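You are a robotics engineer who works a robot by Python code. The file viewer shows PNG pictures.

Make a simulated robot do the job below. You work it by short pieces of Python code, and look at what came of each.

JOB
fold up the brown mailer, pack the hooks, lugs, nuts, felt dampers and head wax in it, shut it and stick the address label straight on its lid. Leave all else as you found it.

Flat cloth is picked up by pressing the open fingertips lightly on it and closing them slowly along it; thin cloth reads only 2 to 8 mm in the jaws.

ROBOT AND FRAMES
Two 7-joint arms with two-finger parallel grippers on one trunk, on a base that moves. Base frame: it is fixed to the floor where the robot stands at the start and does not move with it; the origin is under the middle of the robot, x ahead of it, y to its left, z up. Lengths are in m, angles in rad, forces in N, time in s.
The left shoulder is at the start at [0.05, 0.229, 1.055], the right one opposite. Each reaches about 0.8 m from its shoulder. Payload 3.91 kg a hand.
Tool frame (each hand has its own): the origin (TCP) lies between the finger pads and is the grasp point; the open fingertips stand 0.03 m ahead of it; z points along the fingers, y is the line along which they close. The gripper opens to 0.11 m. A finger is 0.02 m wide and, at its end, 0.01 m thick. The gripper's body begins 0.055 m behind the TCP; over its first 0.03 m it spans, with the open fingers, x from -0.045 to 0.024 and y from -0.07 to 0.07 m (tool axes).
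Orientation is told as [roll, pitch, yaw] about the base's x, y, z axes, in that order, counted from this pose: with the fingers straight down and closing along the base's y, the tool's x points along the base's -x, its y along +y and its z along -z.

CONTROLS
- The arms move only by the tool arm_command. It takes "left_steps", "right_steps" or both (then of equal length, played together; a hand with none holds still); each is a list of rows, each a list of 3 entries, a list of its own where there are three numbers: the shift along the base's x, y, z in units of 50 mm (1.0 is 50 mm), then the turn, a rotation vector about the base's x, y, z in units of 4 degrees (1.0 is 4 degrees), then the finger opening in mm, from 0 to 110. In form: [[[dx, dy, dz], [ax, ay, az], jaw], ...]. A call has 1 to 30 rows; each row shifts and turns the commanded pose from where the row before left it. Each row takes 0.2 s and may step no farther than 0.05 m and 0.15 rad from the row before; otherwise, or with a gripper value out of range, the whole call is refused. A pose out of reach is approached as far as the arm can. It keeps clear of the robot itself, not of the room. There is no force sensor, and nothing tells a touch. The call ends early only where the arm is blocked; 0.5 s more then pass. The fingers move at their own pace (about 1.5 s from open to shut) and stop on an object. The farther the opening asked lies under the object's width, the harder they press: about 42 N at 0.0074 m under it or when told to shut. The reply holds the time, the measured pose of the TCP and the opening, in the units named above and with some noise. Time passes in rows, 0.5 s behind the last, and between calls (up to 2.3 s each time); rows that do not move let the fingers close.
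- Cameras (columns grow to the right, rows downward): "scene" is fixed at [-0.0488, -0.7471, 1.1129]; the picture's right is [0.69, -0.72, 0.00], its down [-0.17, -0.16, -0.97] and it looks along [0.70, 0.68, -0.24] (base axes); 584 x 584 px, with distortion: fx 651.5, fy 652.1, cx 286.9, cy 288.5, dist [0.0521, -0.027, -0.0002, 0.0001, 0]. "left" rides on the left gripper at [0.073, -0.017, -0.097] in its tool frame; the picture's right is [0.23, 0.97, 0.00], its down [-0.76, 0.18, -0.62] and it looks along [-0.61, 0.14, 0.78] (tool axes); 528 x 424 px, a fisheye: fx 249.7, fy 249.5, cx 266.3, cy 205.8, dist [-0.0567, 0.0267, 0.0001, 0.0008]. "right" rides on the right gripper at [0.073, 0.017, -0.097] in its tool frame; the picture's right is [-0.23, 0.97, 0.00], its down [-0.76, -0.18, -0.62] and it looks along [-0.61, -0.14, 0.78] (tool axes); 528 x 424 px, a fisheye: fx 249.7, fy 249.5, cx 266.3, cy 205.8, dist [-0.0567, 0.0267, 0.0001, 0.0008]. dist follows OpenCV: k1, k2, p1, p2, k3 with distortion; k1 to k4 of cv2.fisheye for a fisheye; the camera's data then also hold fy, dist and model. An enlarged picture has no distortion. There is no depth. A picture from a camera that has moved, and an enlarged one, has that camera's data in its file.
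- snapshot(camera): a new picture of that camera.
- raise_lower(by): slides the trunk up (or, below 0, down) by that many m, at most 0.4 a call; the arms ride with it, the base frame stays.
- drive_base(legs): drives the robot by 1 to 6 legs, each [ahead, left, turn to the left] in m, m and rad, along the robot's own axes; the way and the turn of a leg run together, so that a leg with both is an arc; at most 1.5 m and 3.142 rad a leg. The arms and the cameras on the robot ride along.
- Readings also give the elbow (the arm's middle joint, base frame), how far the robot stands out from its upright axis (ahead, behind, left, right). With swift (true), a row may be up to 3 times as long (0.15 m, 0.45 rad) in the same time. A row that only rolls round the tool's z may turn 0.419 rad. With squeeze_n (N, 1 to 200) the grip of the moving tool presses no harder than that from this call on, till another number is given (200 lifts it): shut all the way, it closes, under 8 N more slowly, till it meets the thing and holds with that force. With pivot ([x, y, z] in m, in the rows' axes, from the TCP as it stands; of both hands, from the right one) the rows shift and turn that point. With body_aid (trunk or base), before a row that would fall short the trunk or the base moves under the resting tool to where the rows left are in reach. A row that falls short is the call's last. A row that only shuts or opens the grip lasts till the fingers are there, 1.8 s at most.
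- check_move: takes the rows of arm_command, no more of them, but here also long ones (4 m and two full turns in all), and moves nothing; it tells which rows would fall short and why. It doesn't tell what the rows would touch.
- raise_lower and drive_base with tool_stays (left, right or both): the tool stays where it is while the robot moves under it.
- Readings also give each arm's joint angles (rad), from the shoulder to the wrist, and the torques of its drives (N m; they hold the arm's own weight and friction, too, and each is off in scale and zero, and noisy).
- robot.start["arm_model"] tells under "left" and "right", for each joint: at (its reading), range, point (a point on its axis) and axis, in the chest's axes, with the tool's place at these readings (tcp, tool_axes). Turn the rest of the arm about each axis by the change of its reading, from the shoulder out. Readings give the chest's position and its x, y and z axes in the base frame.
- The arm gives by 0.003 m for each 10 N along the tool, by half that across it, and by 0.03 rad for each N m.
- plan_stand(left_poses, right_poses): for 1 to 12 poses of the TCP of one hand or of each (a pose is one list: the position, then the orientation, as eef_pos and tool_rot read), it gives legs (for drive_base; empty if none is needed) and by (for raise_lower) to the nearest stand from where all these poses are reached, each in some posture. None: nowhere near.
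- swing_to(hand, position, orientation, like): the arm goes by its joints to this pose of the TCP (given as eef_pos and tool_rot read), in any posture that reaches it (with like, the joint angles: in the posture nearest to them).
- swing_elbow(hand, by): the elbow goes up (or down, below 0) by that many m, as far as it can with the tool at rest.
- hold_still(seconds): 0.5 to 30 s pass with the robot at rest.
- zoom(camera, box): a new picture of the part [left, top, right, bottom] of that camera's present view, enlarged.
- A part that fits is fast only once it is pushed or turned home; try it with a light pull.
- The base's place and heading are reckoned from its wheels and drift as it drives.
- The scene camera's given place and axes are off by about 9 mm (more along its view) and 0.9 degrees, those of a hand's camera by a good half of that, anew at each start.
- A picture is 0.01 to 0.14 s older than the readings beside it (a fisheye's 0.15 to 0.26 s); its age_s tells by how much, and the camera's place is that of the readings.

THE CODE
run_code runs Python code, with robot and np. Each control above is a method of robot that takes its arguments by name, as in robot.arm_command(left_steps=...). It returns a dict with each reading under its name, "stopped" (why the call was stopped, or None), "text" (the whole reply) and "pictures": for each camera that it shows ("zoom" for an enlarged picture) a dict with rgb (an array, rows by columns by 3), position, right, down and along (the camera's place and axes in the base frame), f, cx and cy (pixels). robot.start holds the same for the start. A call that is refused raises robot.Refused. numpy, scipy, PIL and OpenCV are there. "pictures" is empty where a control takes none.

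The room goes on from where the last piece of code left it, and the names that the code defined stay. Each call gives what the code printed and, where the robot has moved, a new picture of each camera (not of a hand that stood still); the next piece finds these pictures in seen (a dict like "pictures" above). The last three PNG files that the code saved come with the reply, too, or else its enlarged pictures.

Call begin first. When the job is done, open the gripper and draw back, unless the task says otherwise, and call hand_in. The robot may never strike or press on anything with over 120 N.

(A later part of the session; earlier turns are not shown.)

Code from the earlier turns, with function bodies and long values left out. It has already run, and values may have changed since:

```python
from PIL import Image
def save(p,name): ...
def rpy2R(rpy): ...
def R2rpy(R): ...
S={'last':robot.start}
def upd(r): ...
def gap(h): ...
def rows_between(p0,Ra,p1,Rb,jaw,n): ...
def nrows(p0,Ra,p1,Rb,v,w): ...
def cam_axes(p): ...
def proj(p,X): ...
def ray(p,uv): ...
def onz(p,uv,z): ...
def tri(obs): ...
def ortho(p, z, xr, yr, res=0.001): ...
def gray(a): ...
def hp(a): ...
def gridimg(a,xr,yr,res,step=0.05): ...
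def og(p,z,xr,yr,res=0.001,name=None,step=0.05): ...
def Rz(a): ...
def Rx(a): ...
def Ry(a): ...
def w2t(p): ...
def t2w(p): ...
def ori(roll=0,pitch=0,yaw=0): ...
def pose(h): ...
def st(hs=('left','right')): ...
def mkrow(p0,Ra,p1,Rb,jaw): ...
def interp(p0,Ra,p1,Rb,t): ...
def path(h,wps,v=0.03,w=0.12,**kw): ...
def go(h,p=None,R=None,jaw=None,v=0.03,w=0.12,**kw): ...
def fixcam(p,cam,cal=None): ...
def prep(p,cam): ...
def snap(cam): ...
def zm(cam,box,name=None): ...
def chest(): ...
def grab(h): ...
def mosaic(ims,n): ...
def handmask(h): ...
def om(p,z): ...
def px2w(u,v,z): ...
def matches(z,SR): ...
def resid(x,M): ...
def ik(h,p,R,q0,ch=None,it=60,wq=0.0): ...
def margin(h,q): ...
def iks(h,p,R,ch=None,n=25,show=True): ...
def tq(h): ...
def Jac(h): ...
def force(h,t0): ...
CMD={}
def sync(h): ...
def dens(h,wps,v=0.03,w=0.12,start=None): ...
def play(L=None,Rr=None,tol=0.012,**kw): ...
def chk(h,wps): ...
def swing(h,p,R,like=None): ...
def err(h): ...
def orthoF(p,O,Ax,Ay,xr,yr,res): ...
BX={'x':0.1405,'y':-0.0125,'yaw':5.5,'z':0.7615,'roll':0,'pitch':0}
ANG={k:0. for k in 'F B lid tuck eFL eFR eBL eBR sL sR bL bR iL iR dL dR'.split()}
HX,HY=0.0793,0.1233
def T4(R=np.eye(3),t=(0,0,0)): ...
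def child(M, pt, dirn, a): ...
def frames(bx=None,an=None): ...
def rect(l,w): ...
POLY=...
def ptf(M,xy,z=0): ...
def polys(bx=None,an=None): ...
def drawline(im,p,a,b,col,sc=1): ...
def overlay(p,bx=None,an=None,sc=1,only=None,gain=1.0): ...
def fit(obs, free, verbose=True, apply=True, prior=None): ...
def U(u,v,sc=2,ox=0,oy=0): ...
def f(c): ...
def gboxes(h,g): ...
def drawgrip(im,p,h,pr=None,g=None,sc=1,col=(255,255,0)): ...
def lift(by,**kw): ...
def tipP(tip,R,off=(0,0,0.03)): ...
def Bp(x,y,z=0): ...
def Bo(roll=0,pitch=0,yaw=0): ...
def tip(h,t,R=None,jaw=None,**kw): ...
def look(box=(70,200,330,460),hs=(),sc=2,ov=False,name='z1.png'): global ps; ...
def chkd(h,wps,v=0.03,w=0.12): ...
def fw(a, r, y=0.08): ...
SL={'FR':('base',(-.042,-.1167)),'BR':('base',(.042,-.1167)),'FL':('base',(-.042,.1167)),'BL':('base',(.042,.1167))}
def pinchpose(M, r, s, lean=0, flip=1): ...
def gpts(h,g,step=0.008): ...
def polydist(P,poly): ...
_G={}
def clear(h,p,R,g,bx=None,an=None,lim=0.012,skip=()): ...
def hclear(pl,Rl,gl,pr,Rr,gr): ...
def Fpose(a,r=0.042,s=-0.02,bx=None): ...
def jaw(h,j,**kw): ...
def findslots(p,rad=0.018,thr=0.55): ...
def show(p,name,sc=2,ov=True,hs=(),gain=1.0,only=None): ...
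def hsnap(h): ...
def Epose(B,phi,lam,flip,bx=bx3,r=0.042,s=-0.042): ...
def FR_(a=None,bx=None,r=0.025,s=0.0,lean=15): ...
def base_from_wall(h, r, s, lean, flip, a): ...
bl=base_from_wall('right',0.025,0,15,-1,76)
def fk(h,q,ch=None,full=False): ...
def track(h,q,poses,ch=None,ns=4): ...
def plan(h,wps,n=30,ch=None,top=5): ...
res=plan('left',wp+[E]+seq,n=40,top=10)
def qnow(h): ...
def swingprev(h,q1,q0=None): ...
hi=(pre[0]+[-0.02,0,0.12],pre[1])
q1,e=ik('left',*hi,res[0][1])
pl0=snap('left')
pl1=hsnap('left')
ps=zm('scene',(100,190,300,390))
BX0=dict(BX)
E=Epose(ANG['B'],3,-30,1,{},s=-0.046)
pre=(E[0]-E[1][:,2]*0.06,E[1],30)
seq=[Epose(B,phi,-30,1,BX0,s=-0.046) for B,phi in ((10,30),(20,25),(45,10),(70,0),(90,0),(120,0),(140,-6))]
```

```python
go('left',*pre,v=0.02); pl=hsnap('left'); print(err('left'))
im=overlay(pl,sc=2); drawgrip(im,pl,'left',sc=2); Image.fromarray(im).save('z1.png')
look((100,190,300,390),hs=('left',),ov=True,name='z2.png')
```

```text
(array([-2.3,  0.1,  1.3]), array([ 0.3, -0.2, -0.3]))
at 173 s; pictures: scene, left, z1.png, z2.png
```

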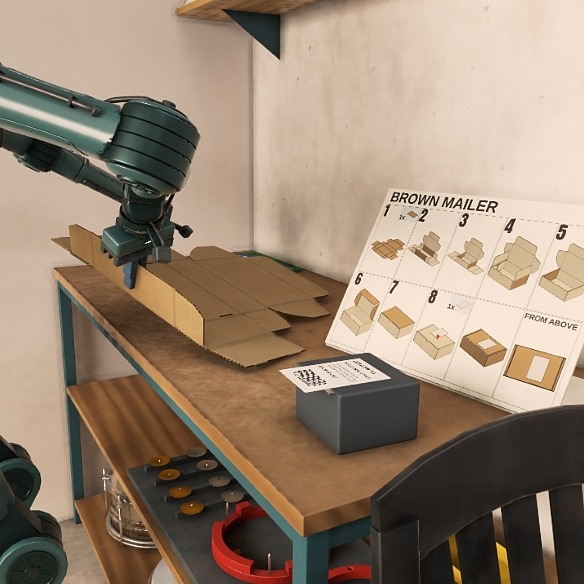

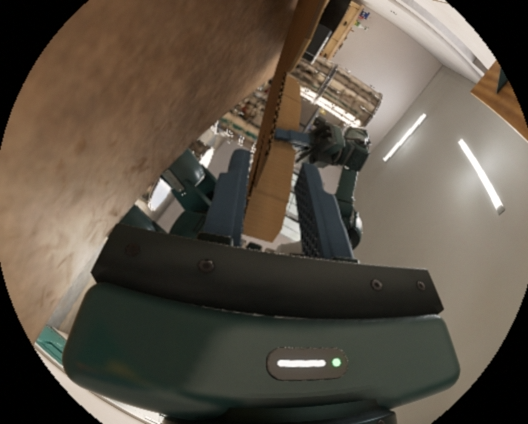

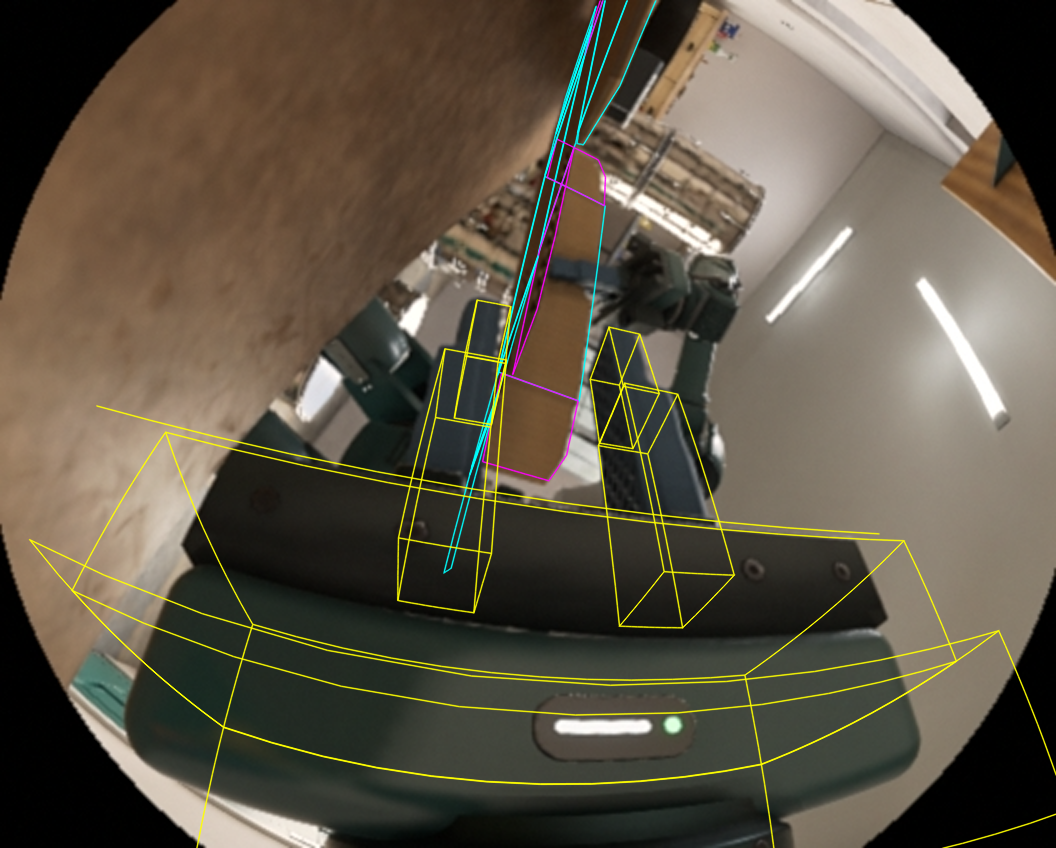

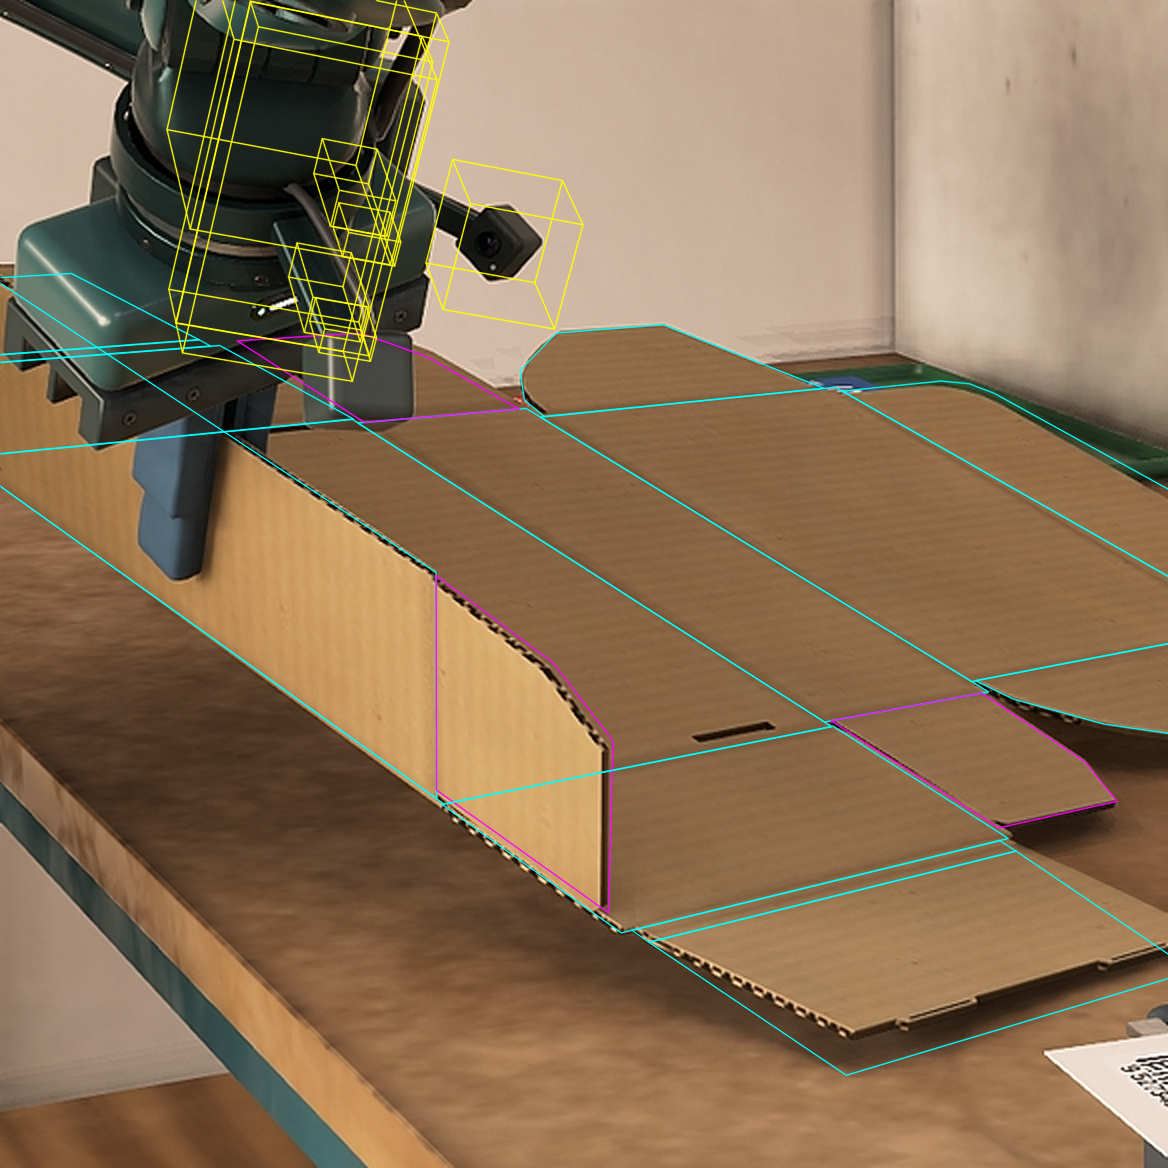

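```python
go('left',E[0],E[1],v=0.012); jaw('left',0); print(gap('left'),err('left'),err('right'))
b1=dict(BX); b2=dict(x=0.088,y=0.0,z=0.7635,roll=0,pitch=0,yaw=20)
# keep both grips as they are, relative to their panels
def rel(h,panel): return np.linalg.inv(frames()[panel])@T4(CMD[h][1],CMD[h][0])
def held(panel,G,bx=None,an=None):
    M=frames(bx,an)[panel]@G; return M[:3,3],M[:3,:3]
GL=rel('left','eBL'); GR=rel('right','F'); a1=dict(ANG)
Lt=[];Rt=[]
for t in np.linspace(0,1,16)[1:]:
    bx={k:b1[k]+(b2[k]-b1[k])*t for k in b1}; an=dict(F=a1['F']+(88-a1['F'])*t,B=a1['B']+(30-a1['B'])*t,eBL=18*t)
    Lt.append((*held('eBL',GL,bx,an),0)); Rt.append((*held('F',GR,bx,an),0))
    c=clear('left',*Lt[-1][:2],3,bx,an,skip=('eBL',))
    if c: print(round(t,2),c)
print(hclear(*Lt[-1][:2],3,*Rt[-1][:2],3), chk('left',Lt),chk('right',Rt))
```

```text
0.002 (array([-1.3,  0.5,  0.4]), array([ 0.1, -0.1, -0.2])) (array([-0.7, -0.1, -0.2]), array([-0.3,  0.1, -0.2]))
(203, 'tip+', 'body') every row is in reach every row is in reach
at 175 s; pictures: scene, left
```

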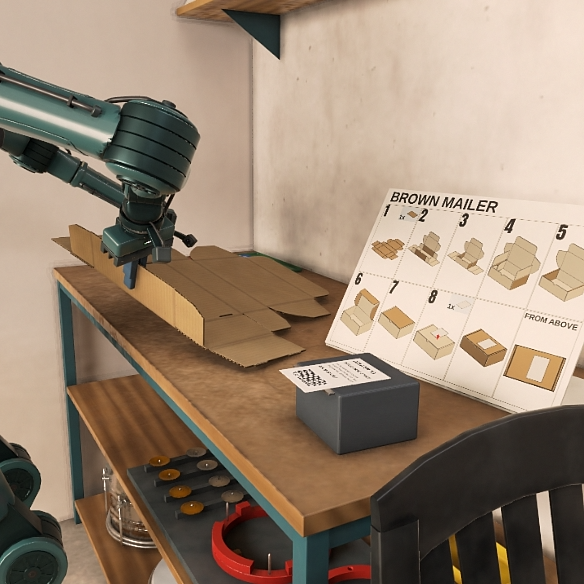

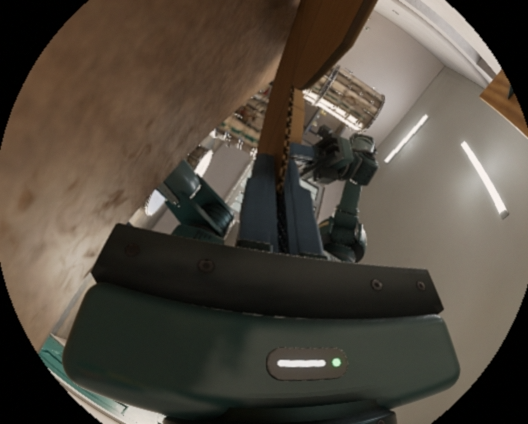

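```python
play(Lt,Rt); print(err('left'),err('right'),gap('left'))
BX.update(b2); ANG.update(F=88,B=30,eBL=18,sL=0,lid=0)
jaw('right',30); p0,R_=CMD['right']; path('right',[(p0-R_[:,2]*0.07,R_),([0.03,-0.30,1.0],ori(0,0,80))])
look((70,170,340,440),ov=True)
```

```text
(array([-1.5,  1.3,  1.7]), array([-0.1,  0.2, -0.2])) (array([-0.1, -1.3,  0.5]), array([-0.7,  0.1,  0.2])) 0.002
at 183 s; pictures: scene, right, left, z1.png
```

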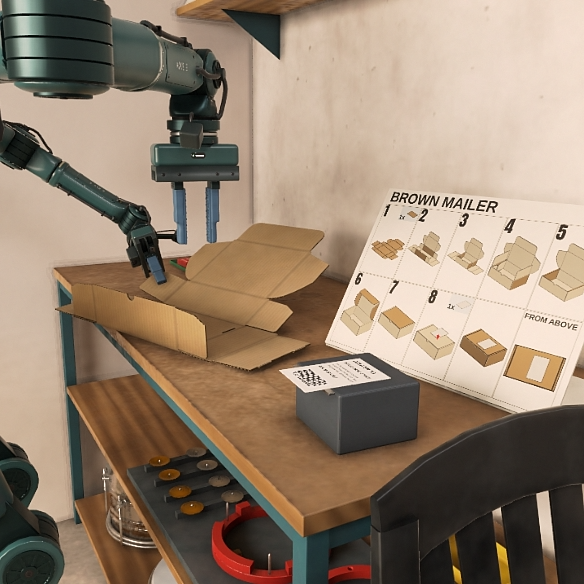

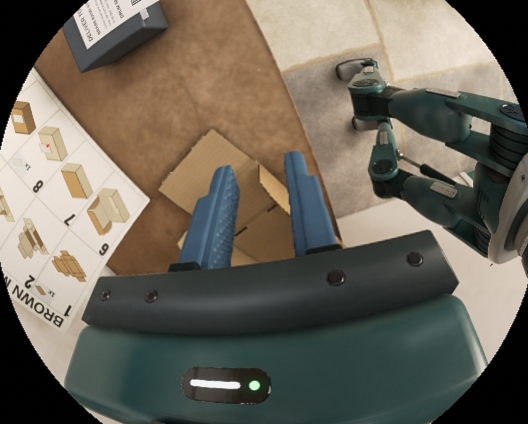

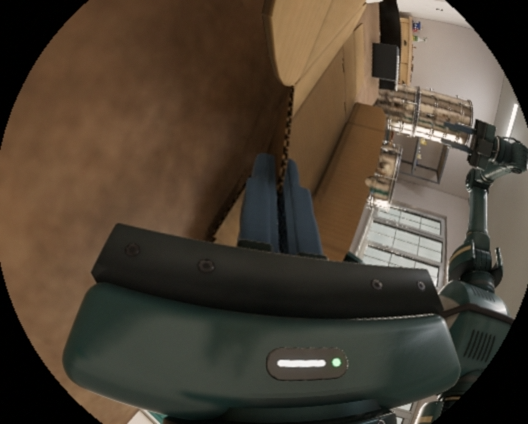

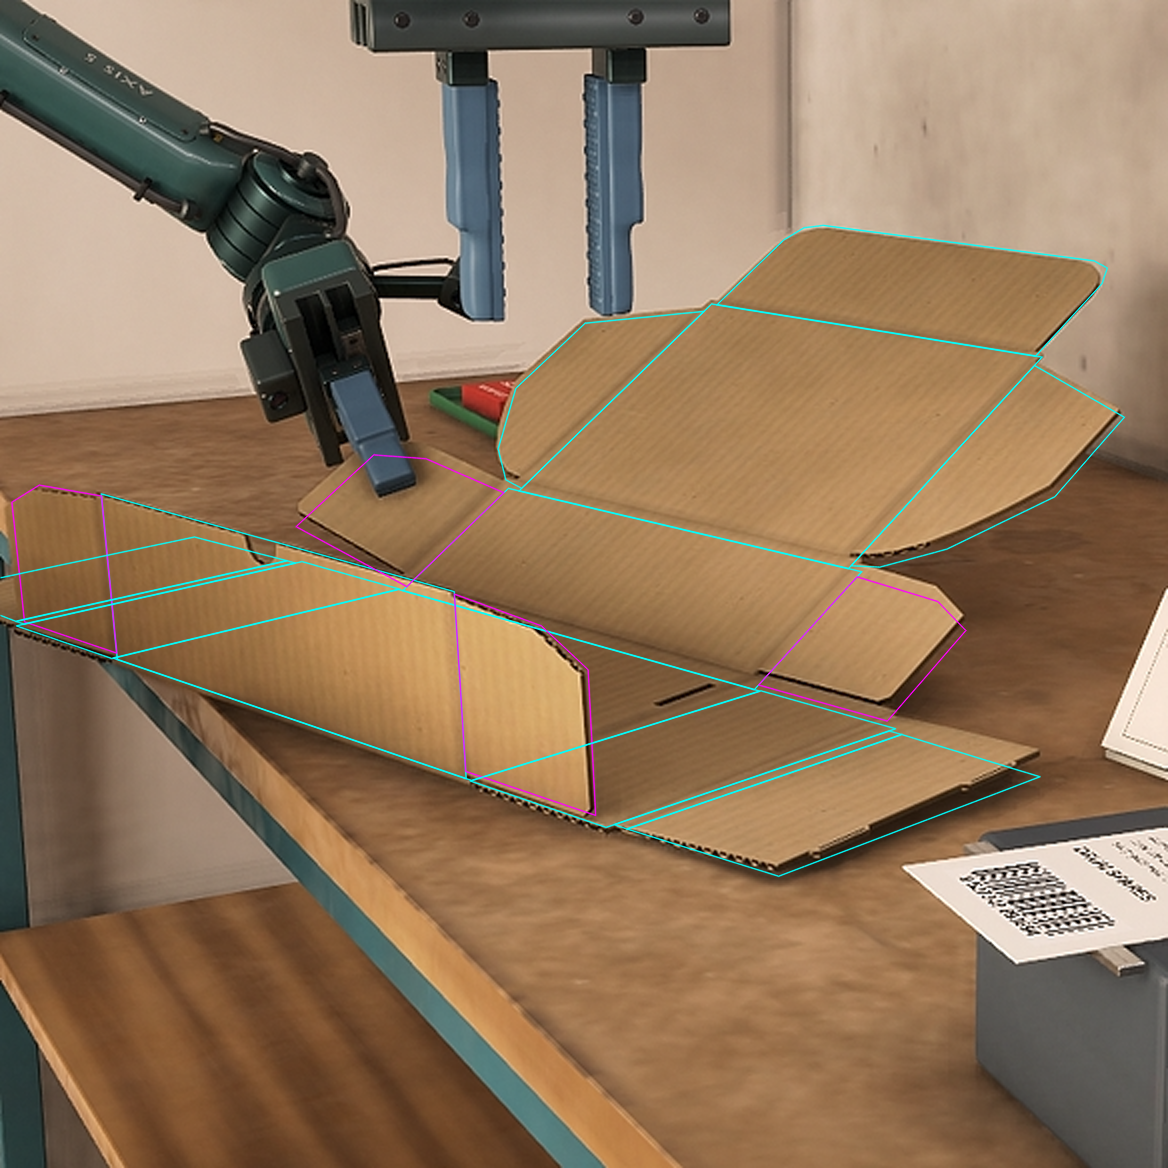

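```python
BX['z']=0.7625
seqB=[(40,10),(50,4),(60,0),(70,-2),(80,-3),(90,-3),(100,-3),(110,-3),(120,-4),(130,-6),(138,-8)]
wp=[(*held('eBL',GL,None,dict(B=B,eBL=ph)),0) for B,ph in seqB]
for (B,ph),w_ in zip(seqB,wp):
    c=clear('left',*w_[:2],3,None,dict(B=B,eBL=ph+3),skip=('eBL',))
    if c: print(B,c)
t=chkd('left',wp); print(t)
if t.startswith('every'):
    path('left',wp[:6],v=0.012,w=0.07); ANG.update(B=90,eBL=0); print(err('left')); look((70,150,340,420),ov=True,name='z1.png')
    path('left',wp[6:],v=0.012,w=0.07); ANG.update(B=138,eBL=-5); print(err('left'),gap('left')); look((40,170,310,440),ov=True,name='z2.png')
```

```text
130 {'iL': (10, 'body')}
138 {'table': (11, 'body'), 'iL': (0, 'body')}
every row is in reach
(array([-2.9, -0.4,  1.7]), array([0. , 0.2, 0.5]))
(array([-2. ,  0.9,  0.7]), array([-0.4,  0.1,  0.2])) 0.0022
at 191 s; pictures: scene, left, z1.png, z2.png
```

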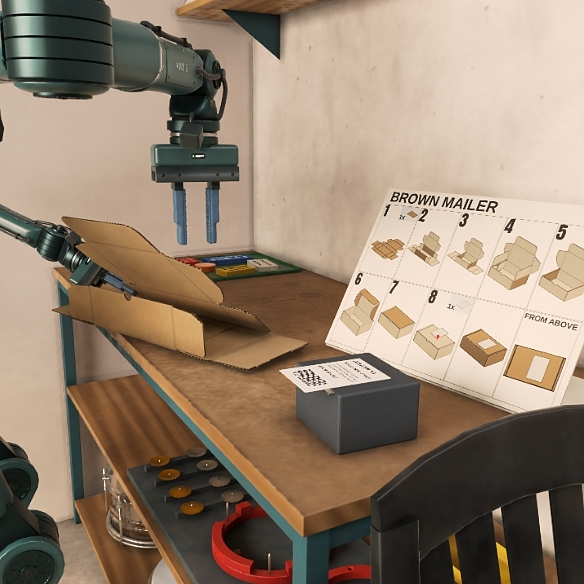

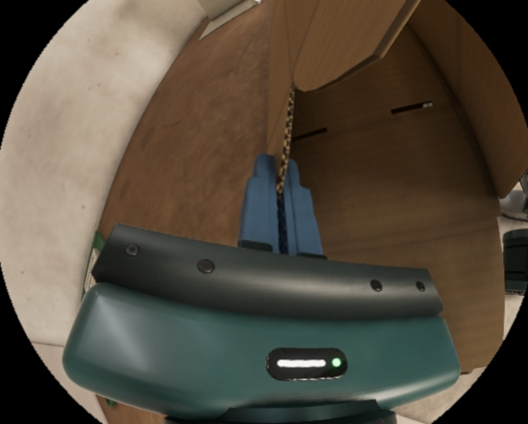

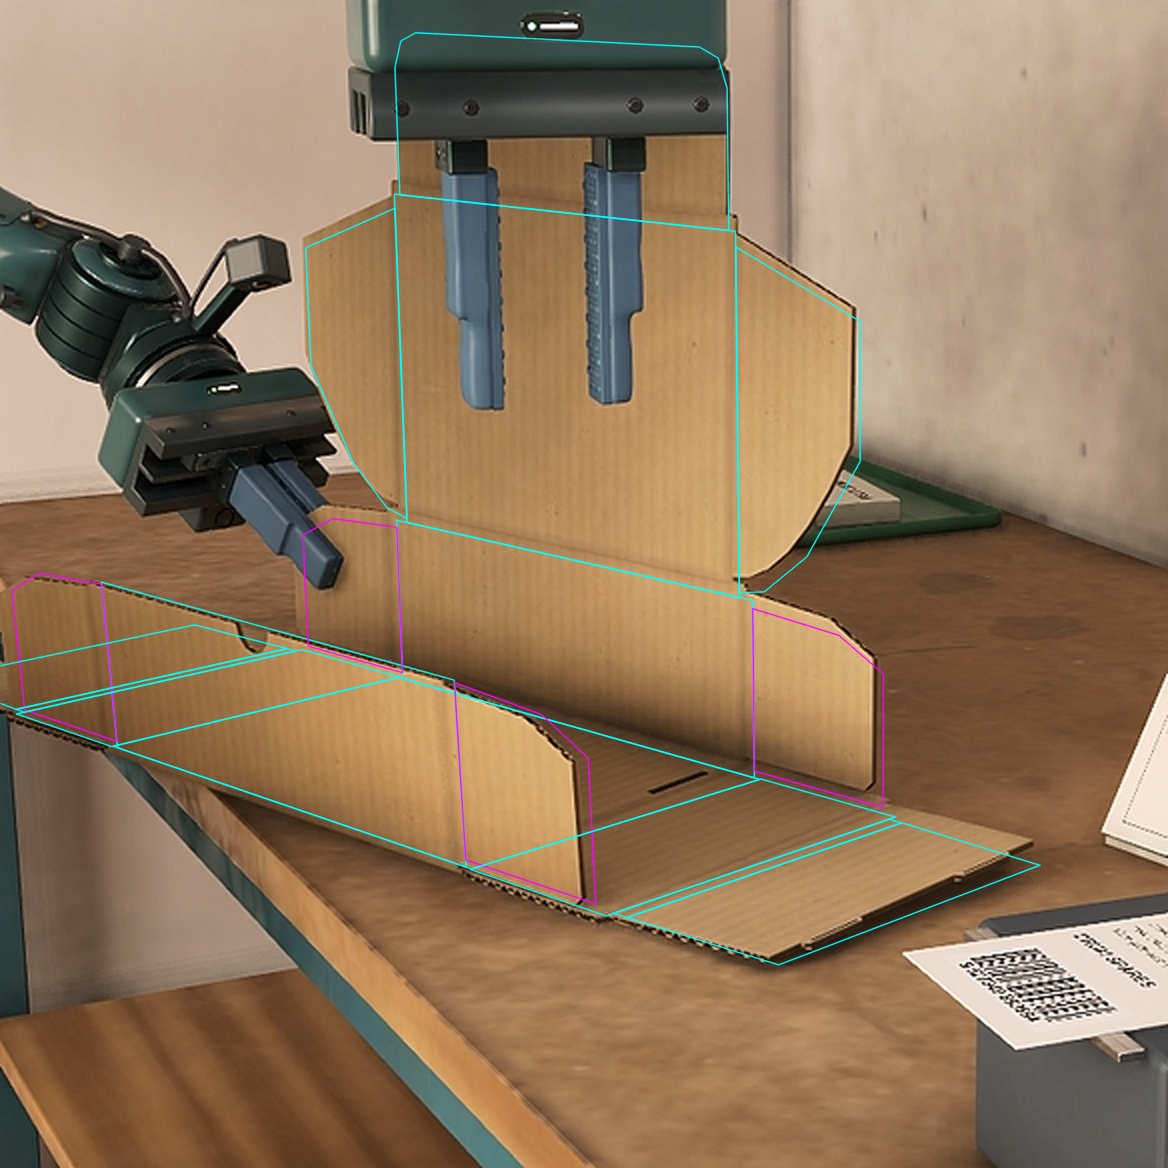

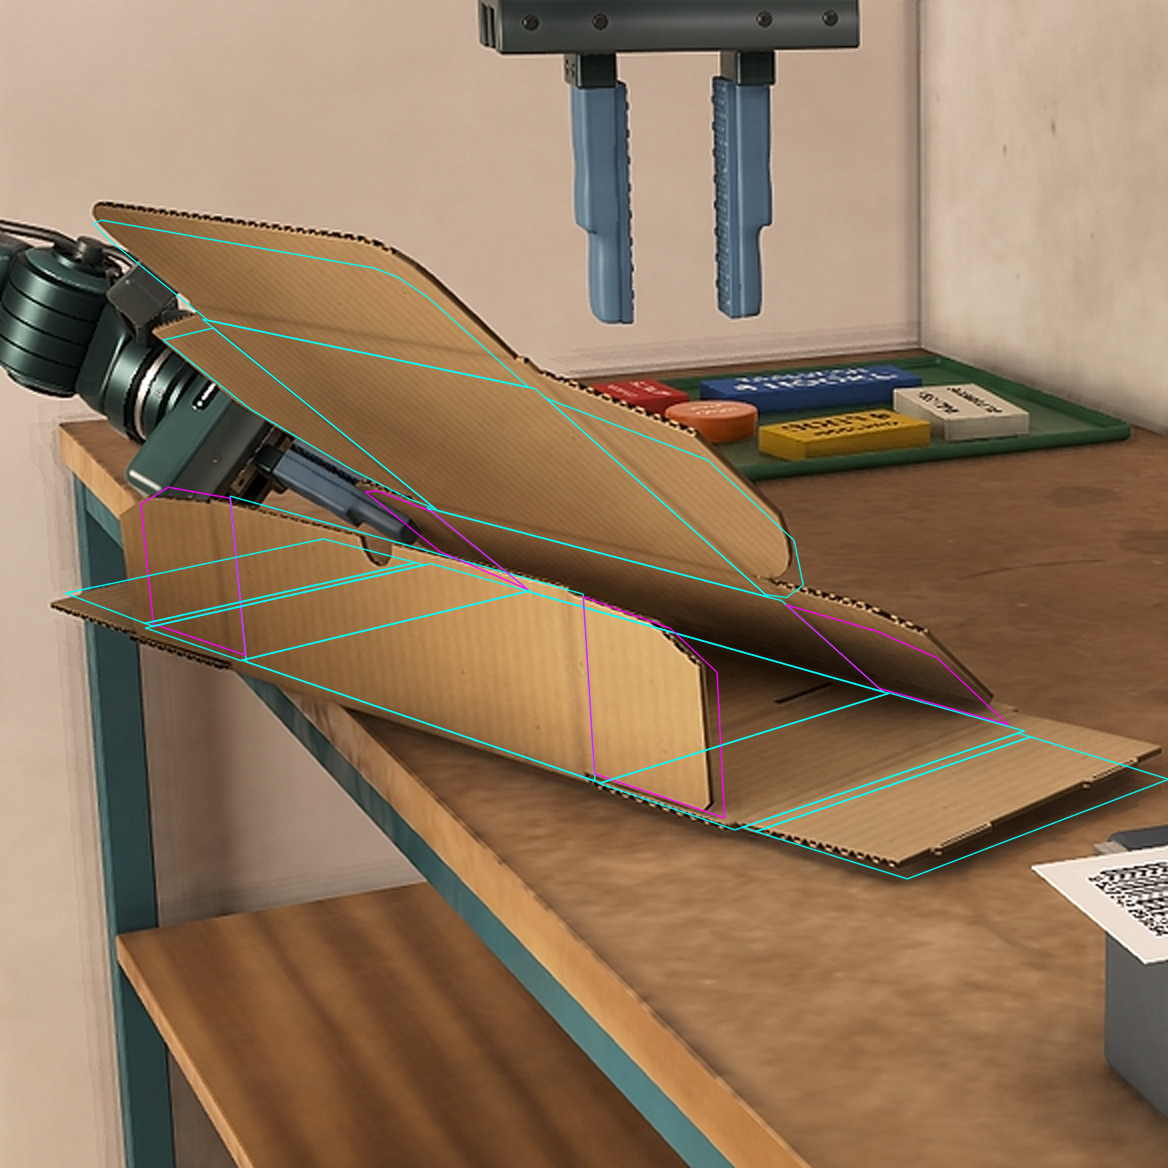

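```python
path('left',[(*held('eBL',GL,None,dict(B=141,eBL=-11)),0)]*2,v=0.012,w=0.05); print(err('left'))
path('left',[(*held('eBL',GL,None,dict(B=B,eBL=ph)),0) for B,ph in [(130,-6),(120,-4),(110,-3),(100,-3),(90,-3)]],v=0.012,w=0.07)
b3=dict(x=0.112,y=0.01,z=0.760,roll=0,pitch=0,yaw=0)
wp=[(*held('eBL',GL,b3,dict(B=90,eBL=-3)),0)]
print(chkd('left',wp)); path('left',wp,v=0.008,w=0.025)
BX.update(b3,z=0.7615); ANG.update(B=90,eBL=0)
jaw('left',40); upd(robot.hold_still(seconds=1.0))
look((70,150,340,420),ov=True,name='z1.png')
```

```text
(array([-1.9, -0.5,  1.1]), array([-0.3,  0.3,  0.2]))
every row is in reach
at 202 s; pictures: scene, left, z1.png
```

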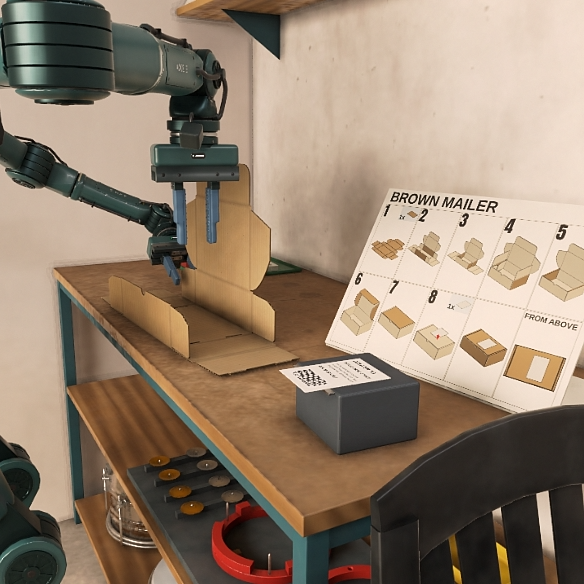

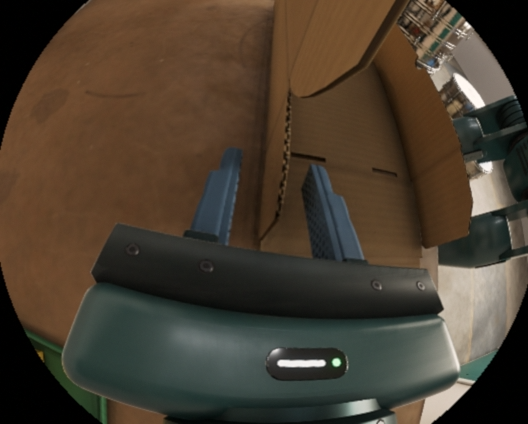

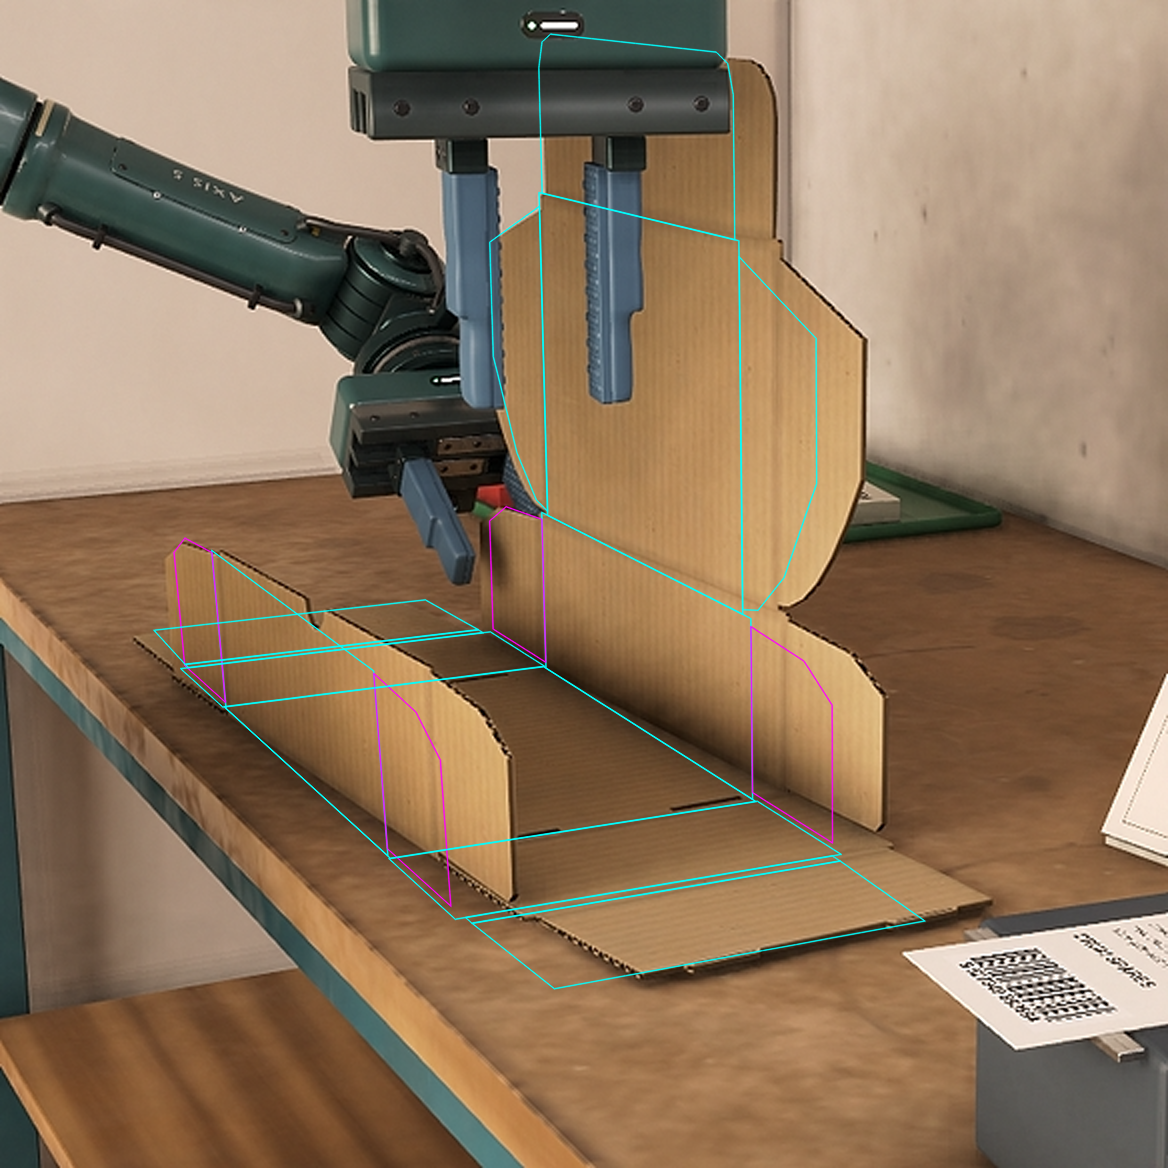

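```python
p0,R_=CMD['left']; go('left',p0-R_[:,2]*0.06+[0,0,0.02],R_,v=0.02)
go('right',[0.06,-0.22,1.03],ori(0,0,75),110)
pr=hsnap('right'); pl=snap('left')
pp=ps
fit([(pp,*SL['BR'],U(705,804)),(pp,'eFR',(.075,-.06),U(512,757)),(pp,'eFR',(.075,-.003),U(514,899)),(pp,'eBR',(.075,.06),U(885,693)),(pp,'eBR',(.075,.003),U(883,829)),(pp,'iR',(.0755,.073),U(990,902)),(pp,'iR',(.0755,-.073),U(642,975)),(pp,'iL',(.0755,.073),U(135,637)),(pp,'dR',(.07,.125),U(865,339)),(pp,'lid',(.1555,-.112),U(780,241)),(pp,'F',(.076,.12),U(431,666)),(pp,'F',(.076,-.12),U(219,550))],['x','y','yaw','F','B','lid'])
ob=findslots(pr)
show(pr,'z1.png')
```

```text
{'x': 0.1217, 'y': 0.0091, 'yaw': 4.2515} {'F': 89.2, 'B': 87.3, 'lid': 3.2} res mm [1.  0.8 1.8 0.1 1.6 0.7 1.2 0.8 2.8 2.  1.1 1.4]
FR 0.83; BR 0.88; FL 0.8; BL 0.66;
at 205 s; pictures: scene, right, left, z1.png
```

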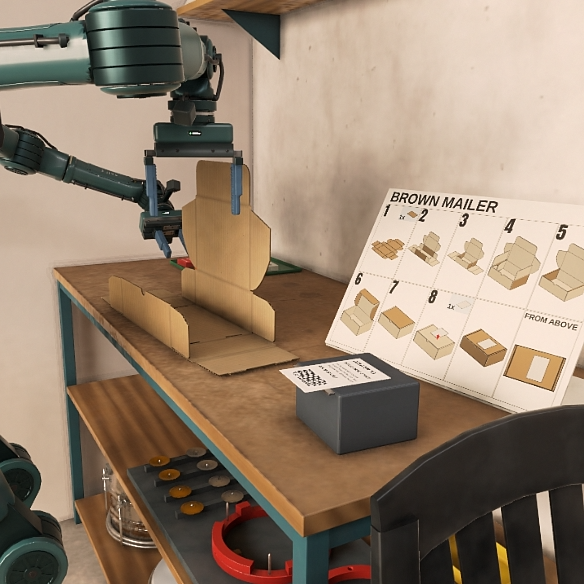

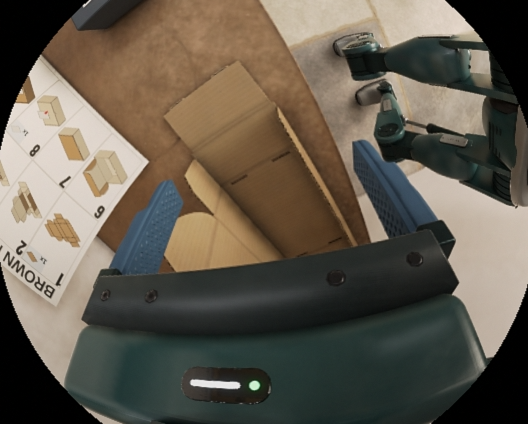

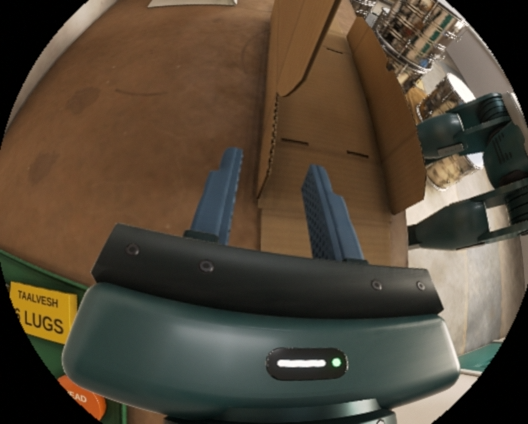

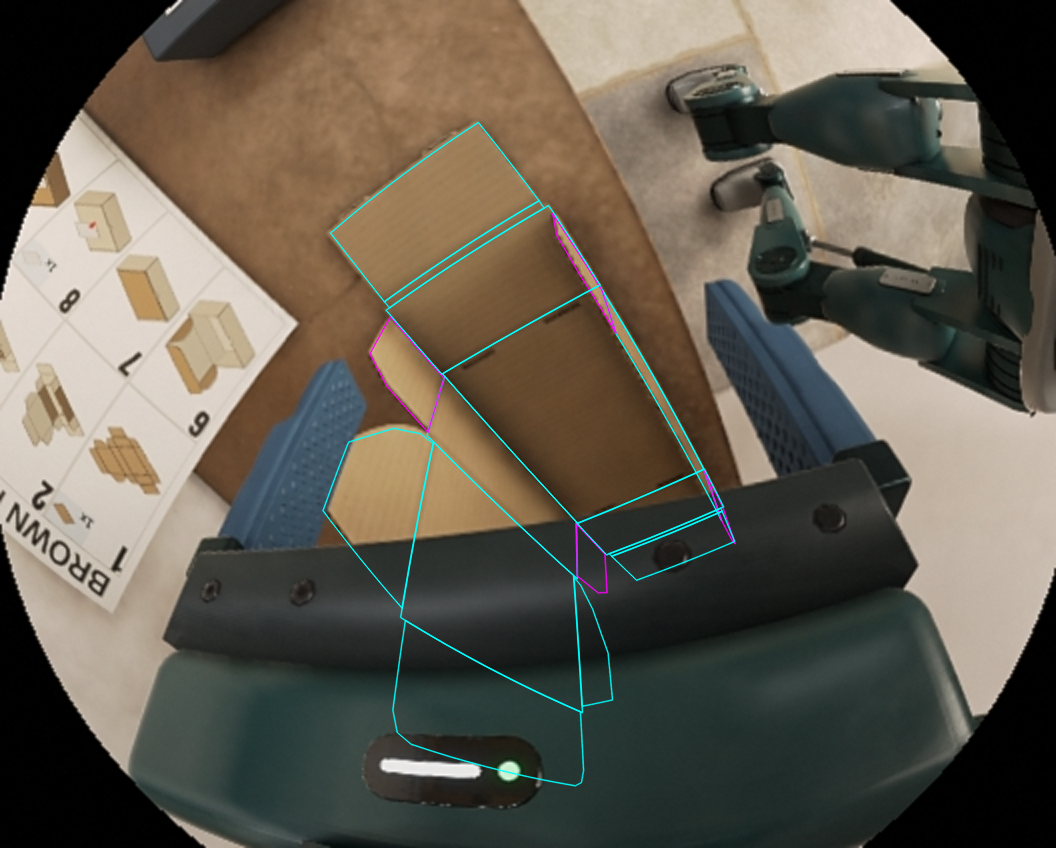

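```python
fit(ob,['x','y','yaw']); ANG.update(F=89,B=88.5,lid=1.5)
def gboxes(h,g):
    g=g/2000; s=-1 if h=='left' else 1
    B={}
    for n,k in (('+',1),('-',-1)):
        B['tip'+n]=([-.01,.01],sorted([k*g,k*(g+.01)]),[0,.03]); B['fin'+n]=([-.011,.011],sorted([k*g,k*(g+.015)]),[-.055,0])
    B['body']=([-.045,.024],[-.07,.07],[-.085,-.055]); B['hous']=([-.045,.035],[-.07,.07],[-.12,-.085])
    B['wrist']=([-.04,.04],[-.04,.04],[-.235,-.12]); B['cam']=([.064,.10],[s*.02-.018,s*.02+.018],[-.126,-.09])
    return B
_G.clear()
def earpose(k,phi,lam,flip,r,hgt,bx=None):
    sg=1 if POLY[k][0][1]>0 else -1
    return pinchpose(frames(bx,{k:phi})[k],r,sg*hgt,sg*lam,flip)
for lam in (45,52,60):
  for flip in (1,-1):
    for r,hgt in ((0.055,0.045),):
        w={}
        for phi in range(0,141,10):
            for k,v in clear('left',*earpose('eBL',phi,lam,flip,r,hgt),3,None,{'eBL':phi},lim=0.015,skip=('eBL',)).items():
                if k not in w or v[0]<w[k][0]: w[k]=(*v,phi)
        print(lam,flip,r,hgt,w)
```

```text
{'x': 0.1222, 'y': 0.0086, 'yaw': 4.6404} {} res mm [0.6 1.1 1.4 1.3]
45 1 0.055 0.045 {'dL': (6, 'cam', 10), 'eFL': (8, 'back', 80), 'F': (7, 'back', 80), 'lid': (7, 'body', 140)}
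45 -1 0.055 0.045 {'F': (-1, 'cam', 120), 'lid': (7, 'body', 140)}
52 1 0.055 0.045 {'dL': (-1, 'cam', 10), 'lid': (0, 'body', 140)}
52 -1 0.055 0.045 {'dL': (10, 'back', 0), 'F': (5, 'cam', 120), 'lid': (0, 'body', 140)}
60 1 0.055 0.045 {'dL': (-1, 'cam', 10), 'lid': (-1, 'hous', 140)}
60 -1 0.055 0.045 {'dL': (0, 'back', 0), 'lid': (-1, 'hous', 140)}
at 205 s; pictures: none, as the robot has not moved
```

```python
def earseq(k,phis,lam,flip,r=0.055,hgt=0.045): return [earpose(k,p_,lam,flip,r,hgt) for p_ in phis]
E=earpose('eBL',0,45,1,0.055,0.045); pre=(E[0]-E[1][:,2]*0.05,E[1],24)
print(chkd('left',[pre,E]+earseq('eBL',range(20,141,20),45,1)))
res=plan('left',[pre,E]+earseq('eBL',range(20,141,20),45,1),n=30)
st()
```

```text
every row is in reach
0.06 [ 1.66  0.71 -2.47  1.19 -0.04  0.88 -1.95] -> [ 1.19  0.08 -1.8   1.35  0.7  -1.8  -0.81] step 0.18 el [-0.05  0.42  1.19]
0.06 [ 1.65  0.72 -2.45  1.19 -0.07  0.88 -1.93] -> [ 1.19  0.08 -1.81  1.35  0.7  -1.8  -0.81] step 0.18 el [-0.05  0.42  1.19]
0.06 [ 1.64  0.72 -2.43  1.19 -0.09  0.89 -1.92] -> [ 1.19  0.08 -1.81  1.35  0.7  -1.8  -0.81] step 0.19 el [-0.05  0.42  1.19]
0.04 [ 1.43  0.84 -2.    1.19 -0.51  0.94 -1.69] -> [ 1.19  0.08 -1.81  1.35  0.7  -1.8  -0.81] step 0.42 el [-0.07  0.45  1.15]
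0.04 [ 1.55  0.79 -2.23  1.19 -0.3   0.9  -1.81] -> [ 1.19  0.08 -1.81  1.35  0.7  -1.8  -0.81] step 0.26 el [-0.06  0.44  1.17]
left [0.19   0.2488 0.8709] [-0.2 59.6 89.8] gap 0.04 q [ 1.03  0.79 -1.32  0.96 -0.7   1.28 -1.8 ] el [-0.09  0.43  1.07]
right [ 0.0606 -0.2199  1.0313] [ 0.1  0.5 75. ] gap 0.1099 q [ 1.63  0.98 -1.52  2.07  1.64 -1.65 -0.21] el [-0.09 -0.48  1.2 ]
t 204.6 stopped None chest [-0.337  -0.0036  1.1863]
at 205 s; pictures: scene
```

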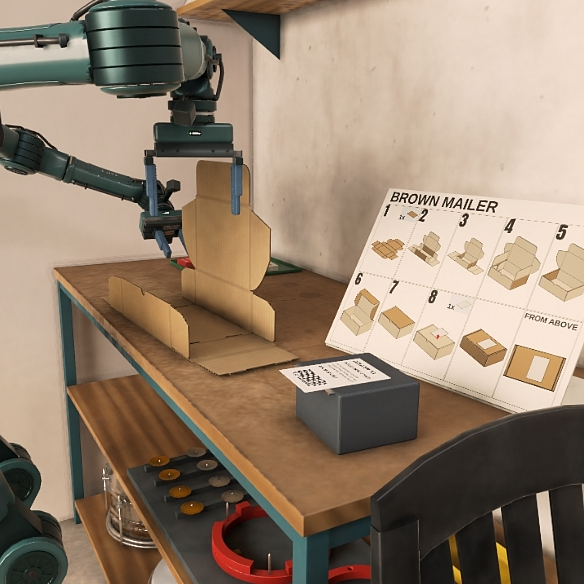

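```python
OTH={'left':'right','right':'left'}
def press(h,pt,R,j=110,depth=0.006,up=0.10):
    pt=np.array(pt)
    path(h,[(tipP(pt+[0,0,up],R),R,j),(tipP(pt+[0,0,0.008],R),R,j)],v=0.025)
    tip(h,pt-[0,0,depth],R,v=0.005); print('press',h,err(h)[0])
def scan(h,traj,lim=0.008,**kw):
    w={}
    for i,q in enumerate(traj):
        for k,v in clear(h,q[0],q[1],q[2] if len(q)>2 else 3,lim=lim,**kw).items():
            if k not in w or v[0]<w[k][0]: w[k]=(*v,i)
    return w
Rh=Bo(0,0,90); ph=Bp(0,-0.225,0.0015)
print(scan('right',dens('right',[(tipP(ph+[0,0,0.1],Rh),Rh,110),(tipP(ph+[0,0,0.012],Rh),Rh,110)])))
print(scan('left',dens('left',[pre,E])))
press('right',ph,Rh)
path('left',[pre]); path('left',[E],v=0.012); jaw('left',0); print(gap('left'),err('left'))
path('left',earseq('eBL',range(10,91,10),45,1),v=0.012,w=0.09); ANG['eBL']=90; print(err('left'))
look((70,170,340,440),ov=True,name='z1.png')
```

```text
{}
{'dL': (7, 'cam', 4)}
press right [ 1.2 -0.   5.6]
0.0016 (array([-0.4, -0.8,  0.1]), array([ 0.1, -0.2,  0.1]))
(array([-0.5,  0.8,  0.3]), array([ 0.2,  0.3, -0.2]))
at 218 s; pictures: scene, right, left, z1.png
```

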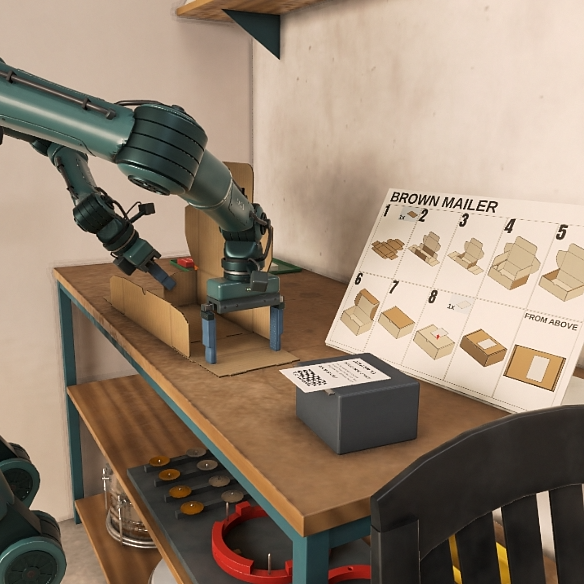

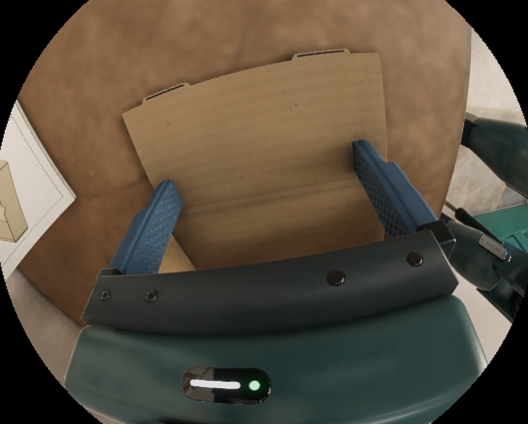

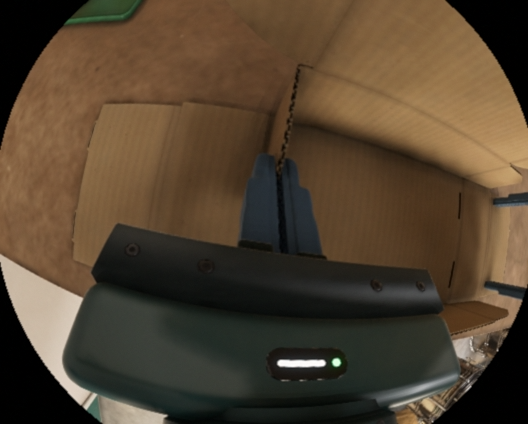

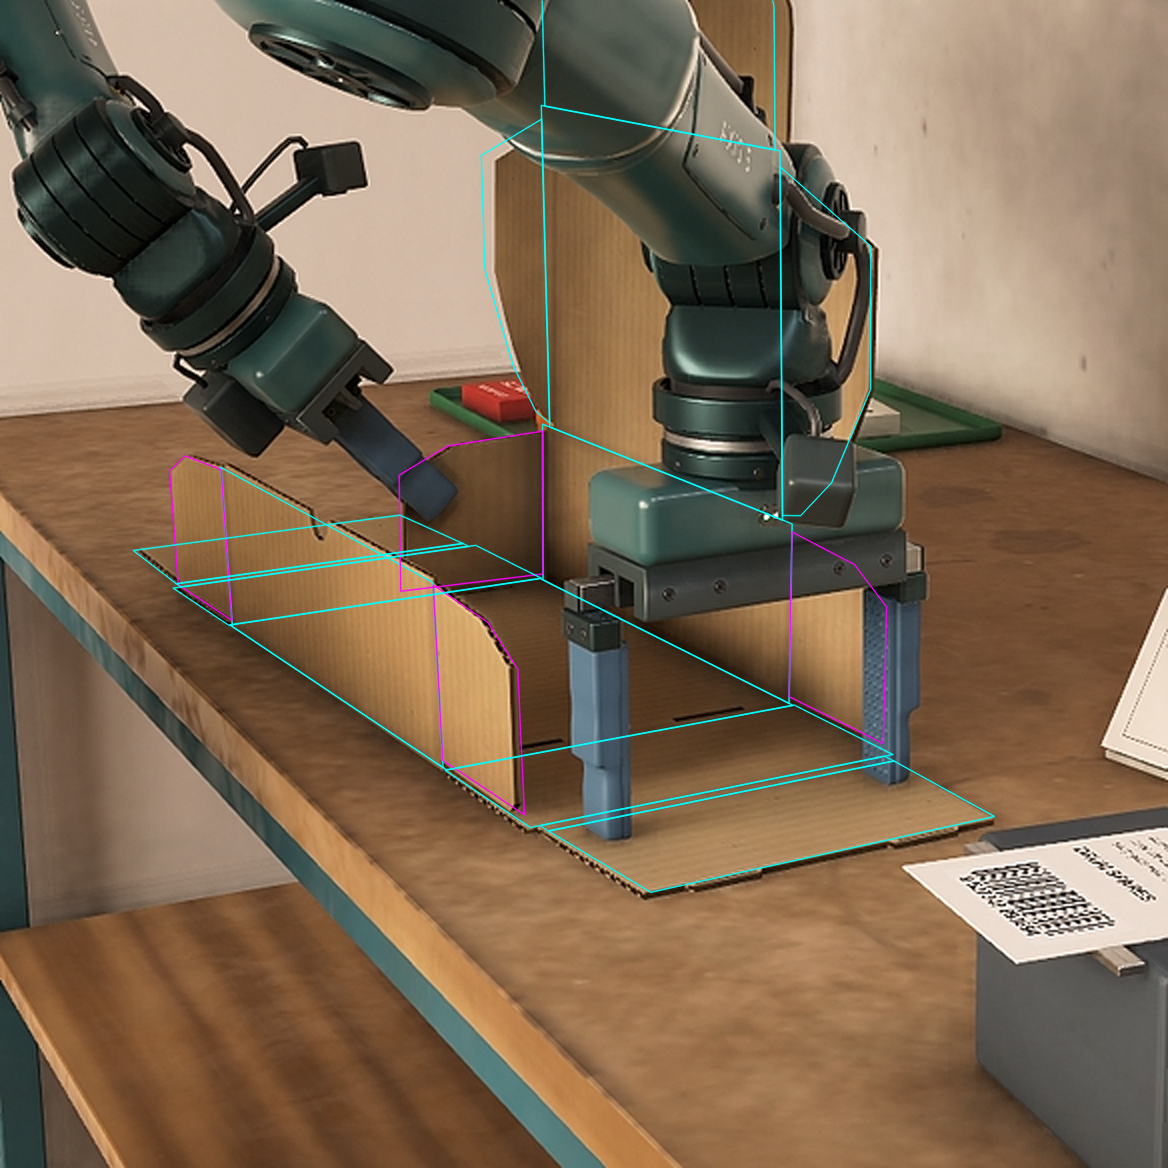

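```python
path('left',earseq('eBL',[100,110,120,130,137,137],45,1),v=0.012,w=0.09); print(err('left'))
look((70,170,340,440),ov=False,sc=1,name='z1.png')
path('left',earseq('eBL',[125,110,100,90],45,1),v=0.012,w=0.09); jaw('left',36)
pl=hsnap('left'); show(pl,'z2.png',gain=1.4)
```

```text
(array([-1.5, -2.1,  0.7]), array([-0.2,  0.3, -0.4]))
at 224 s; pictures: scene, left, z1.png, z2.png
```

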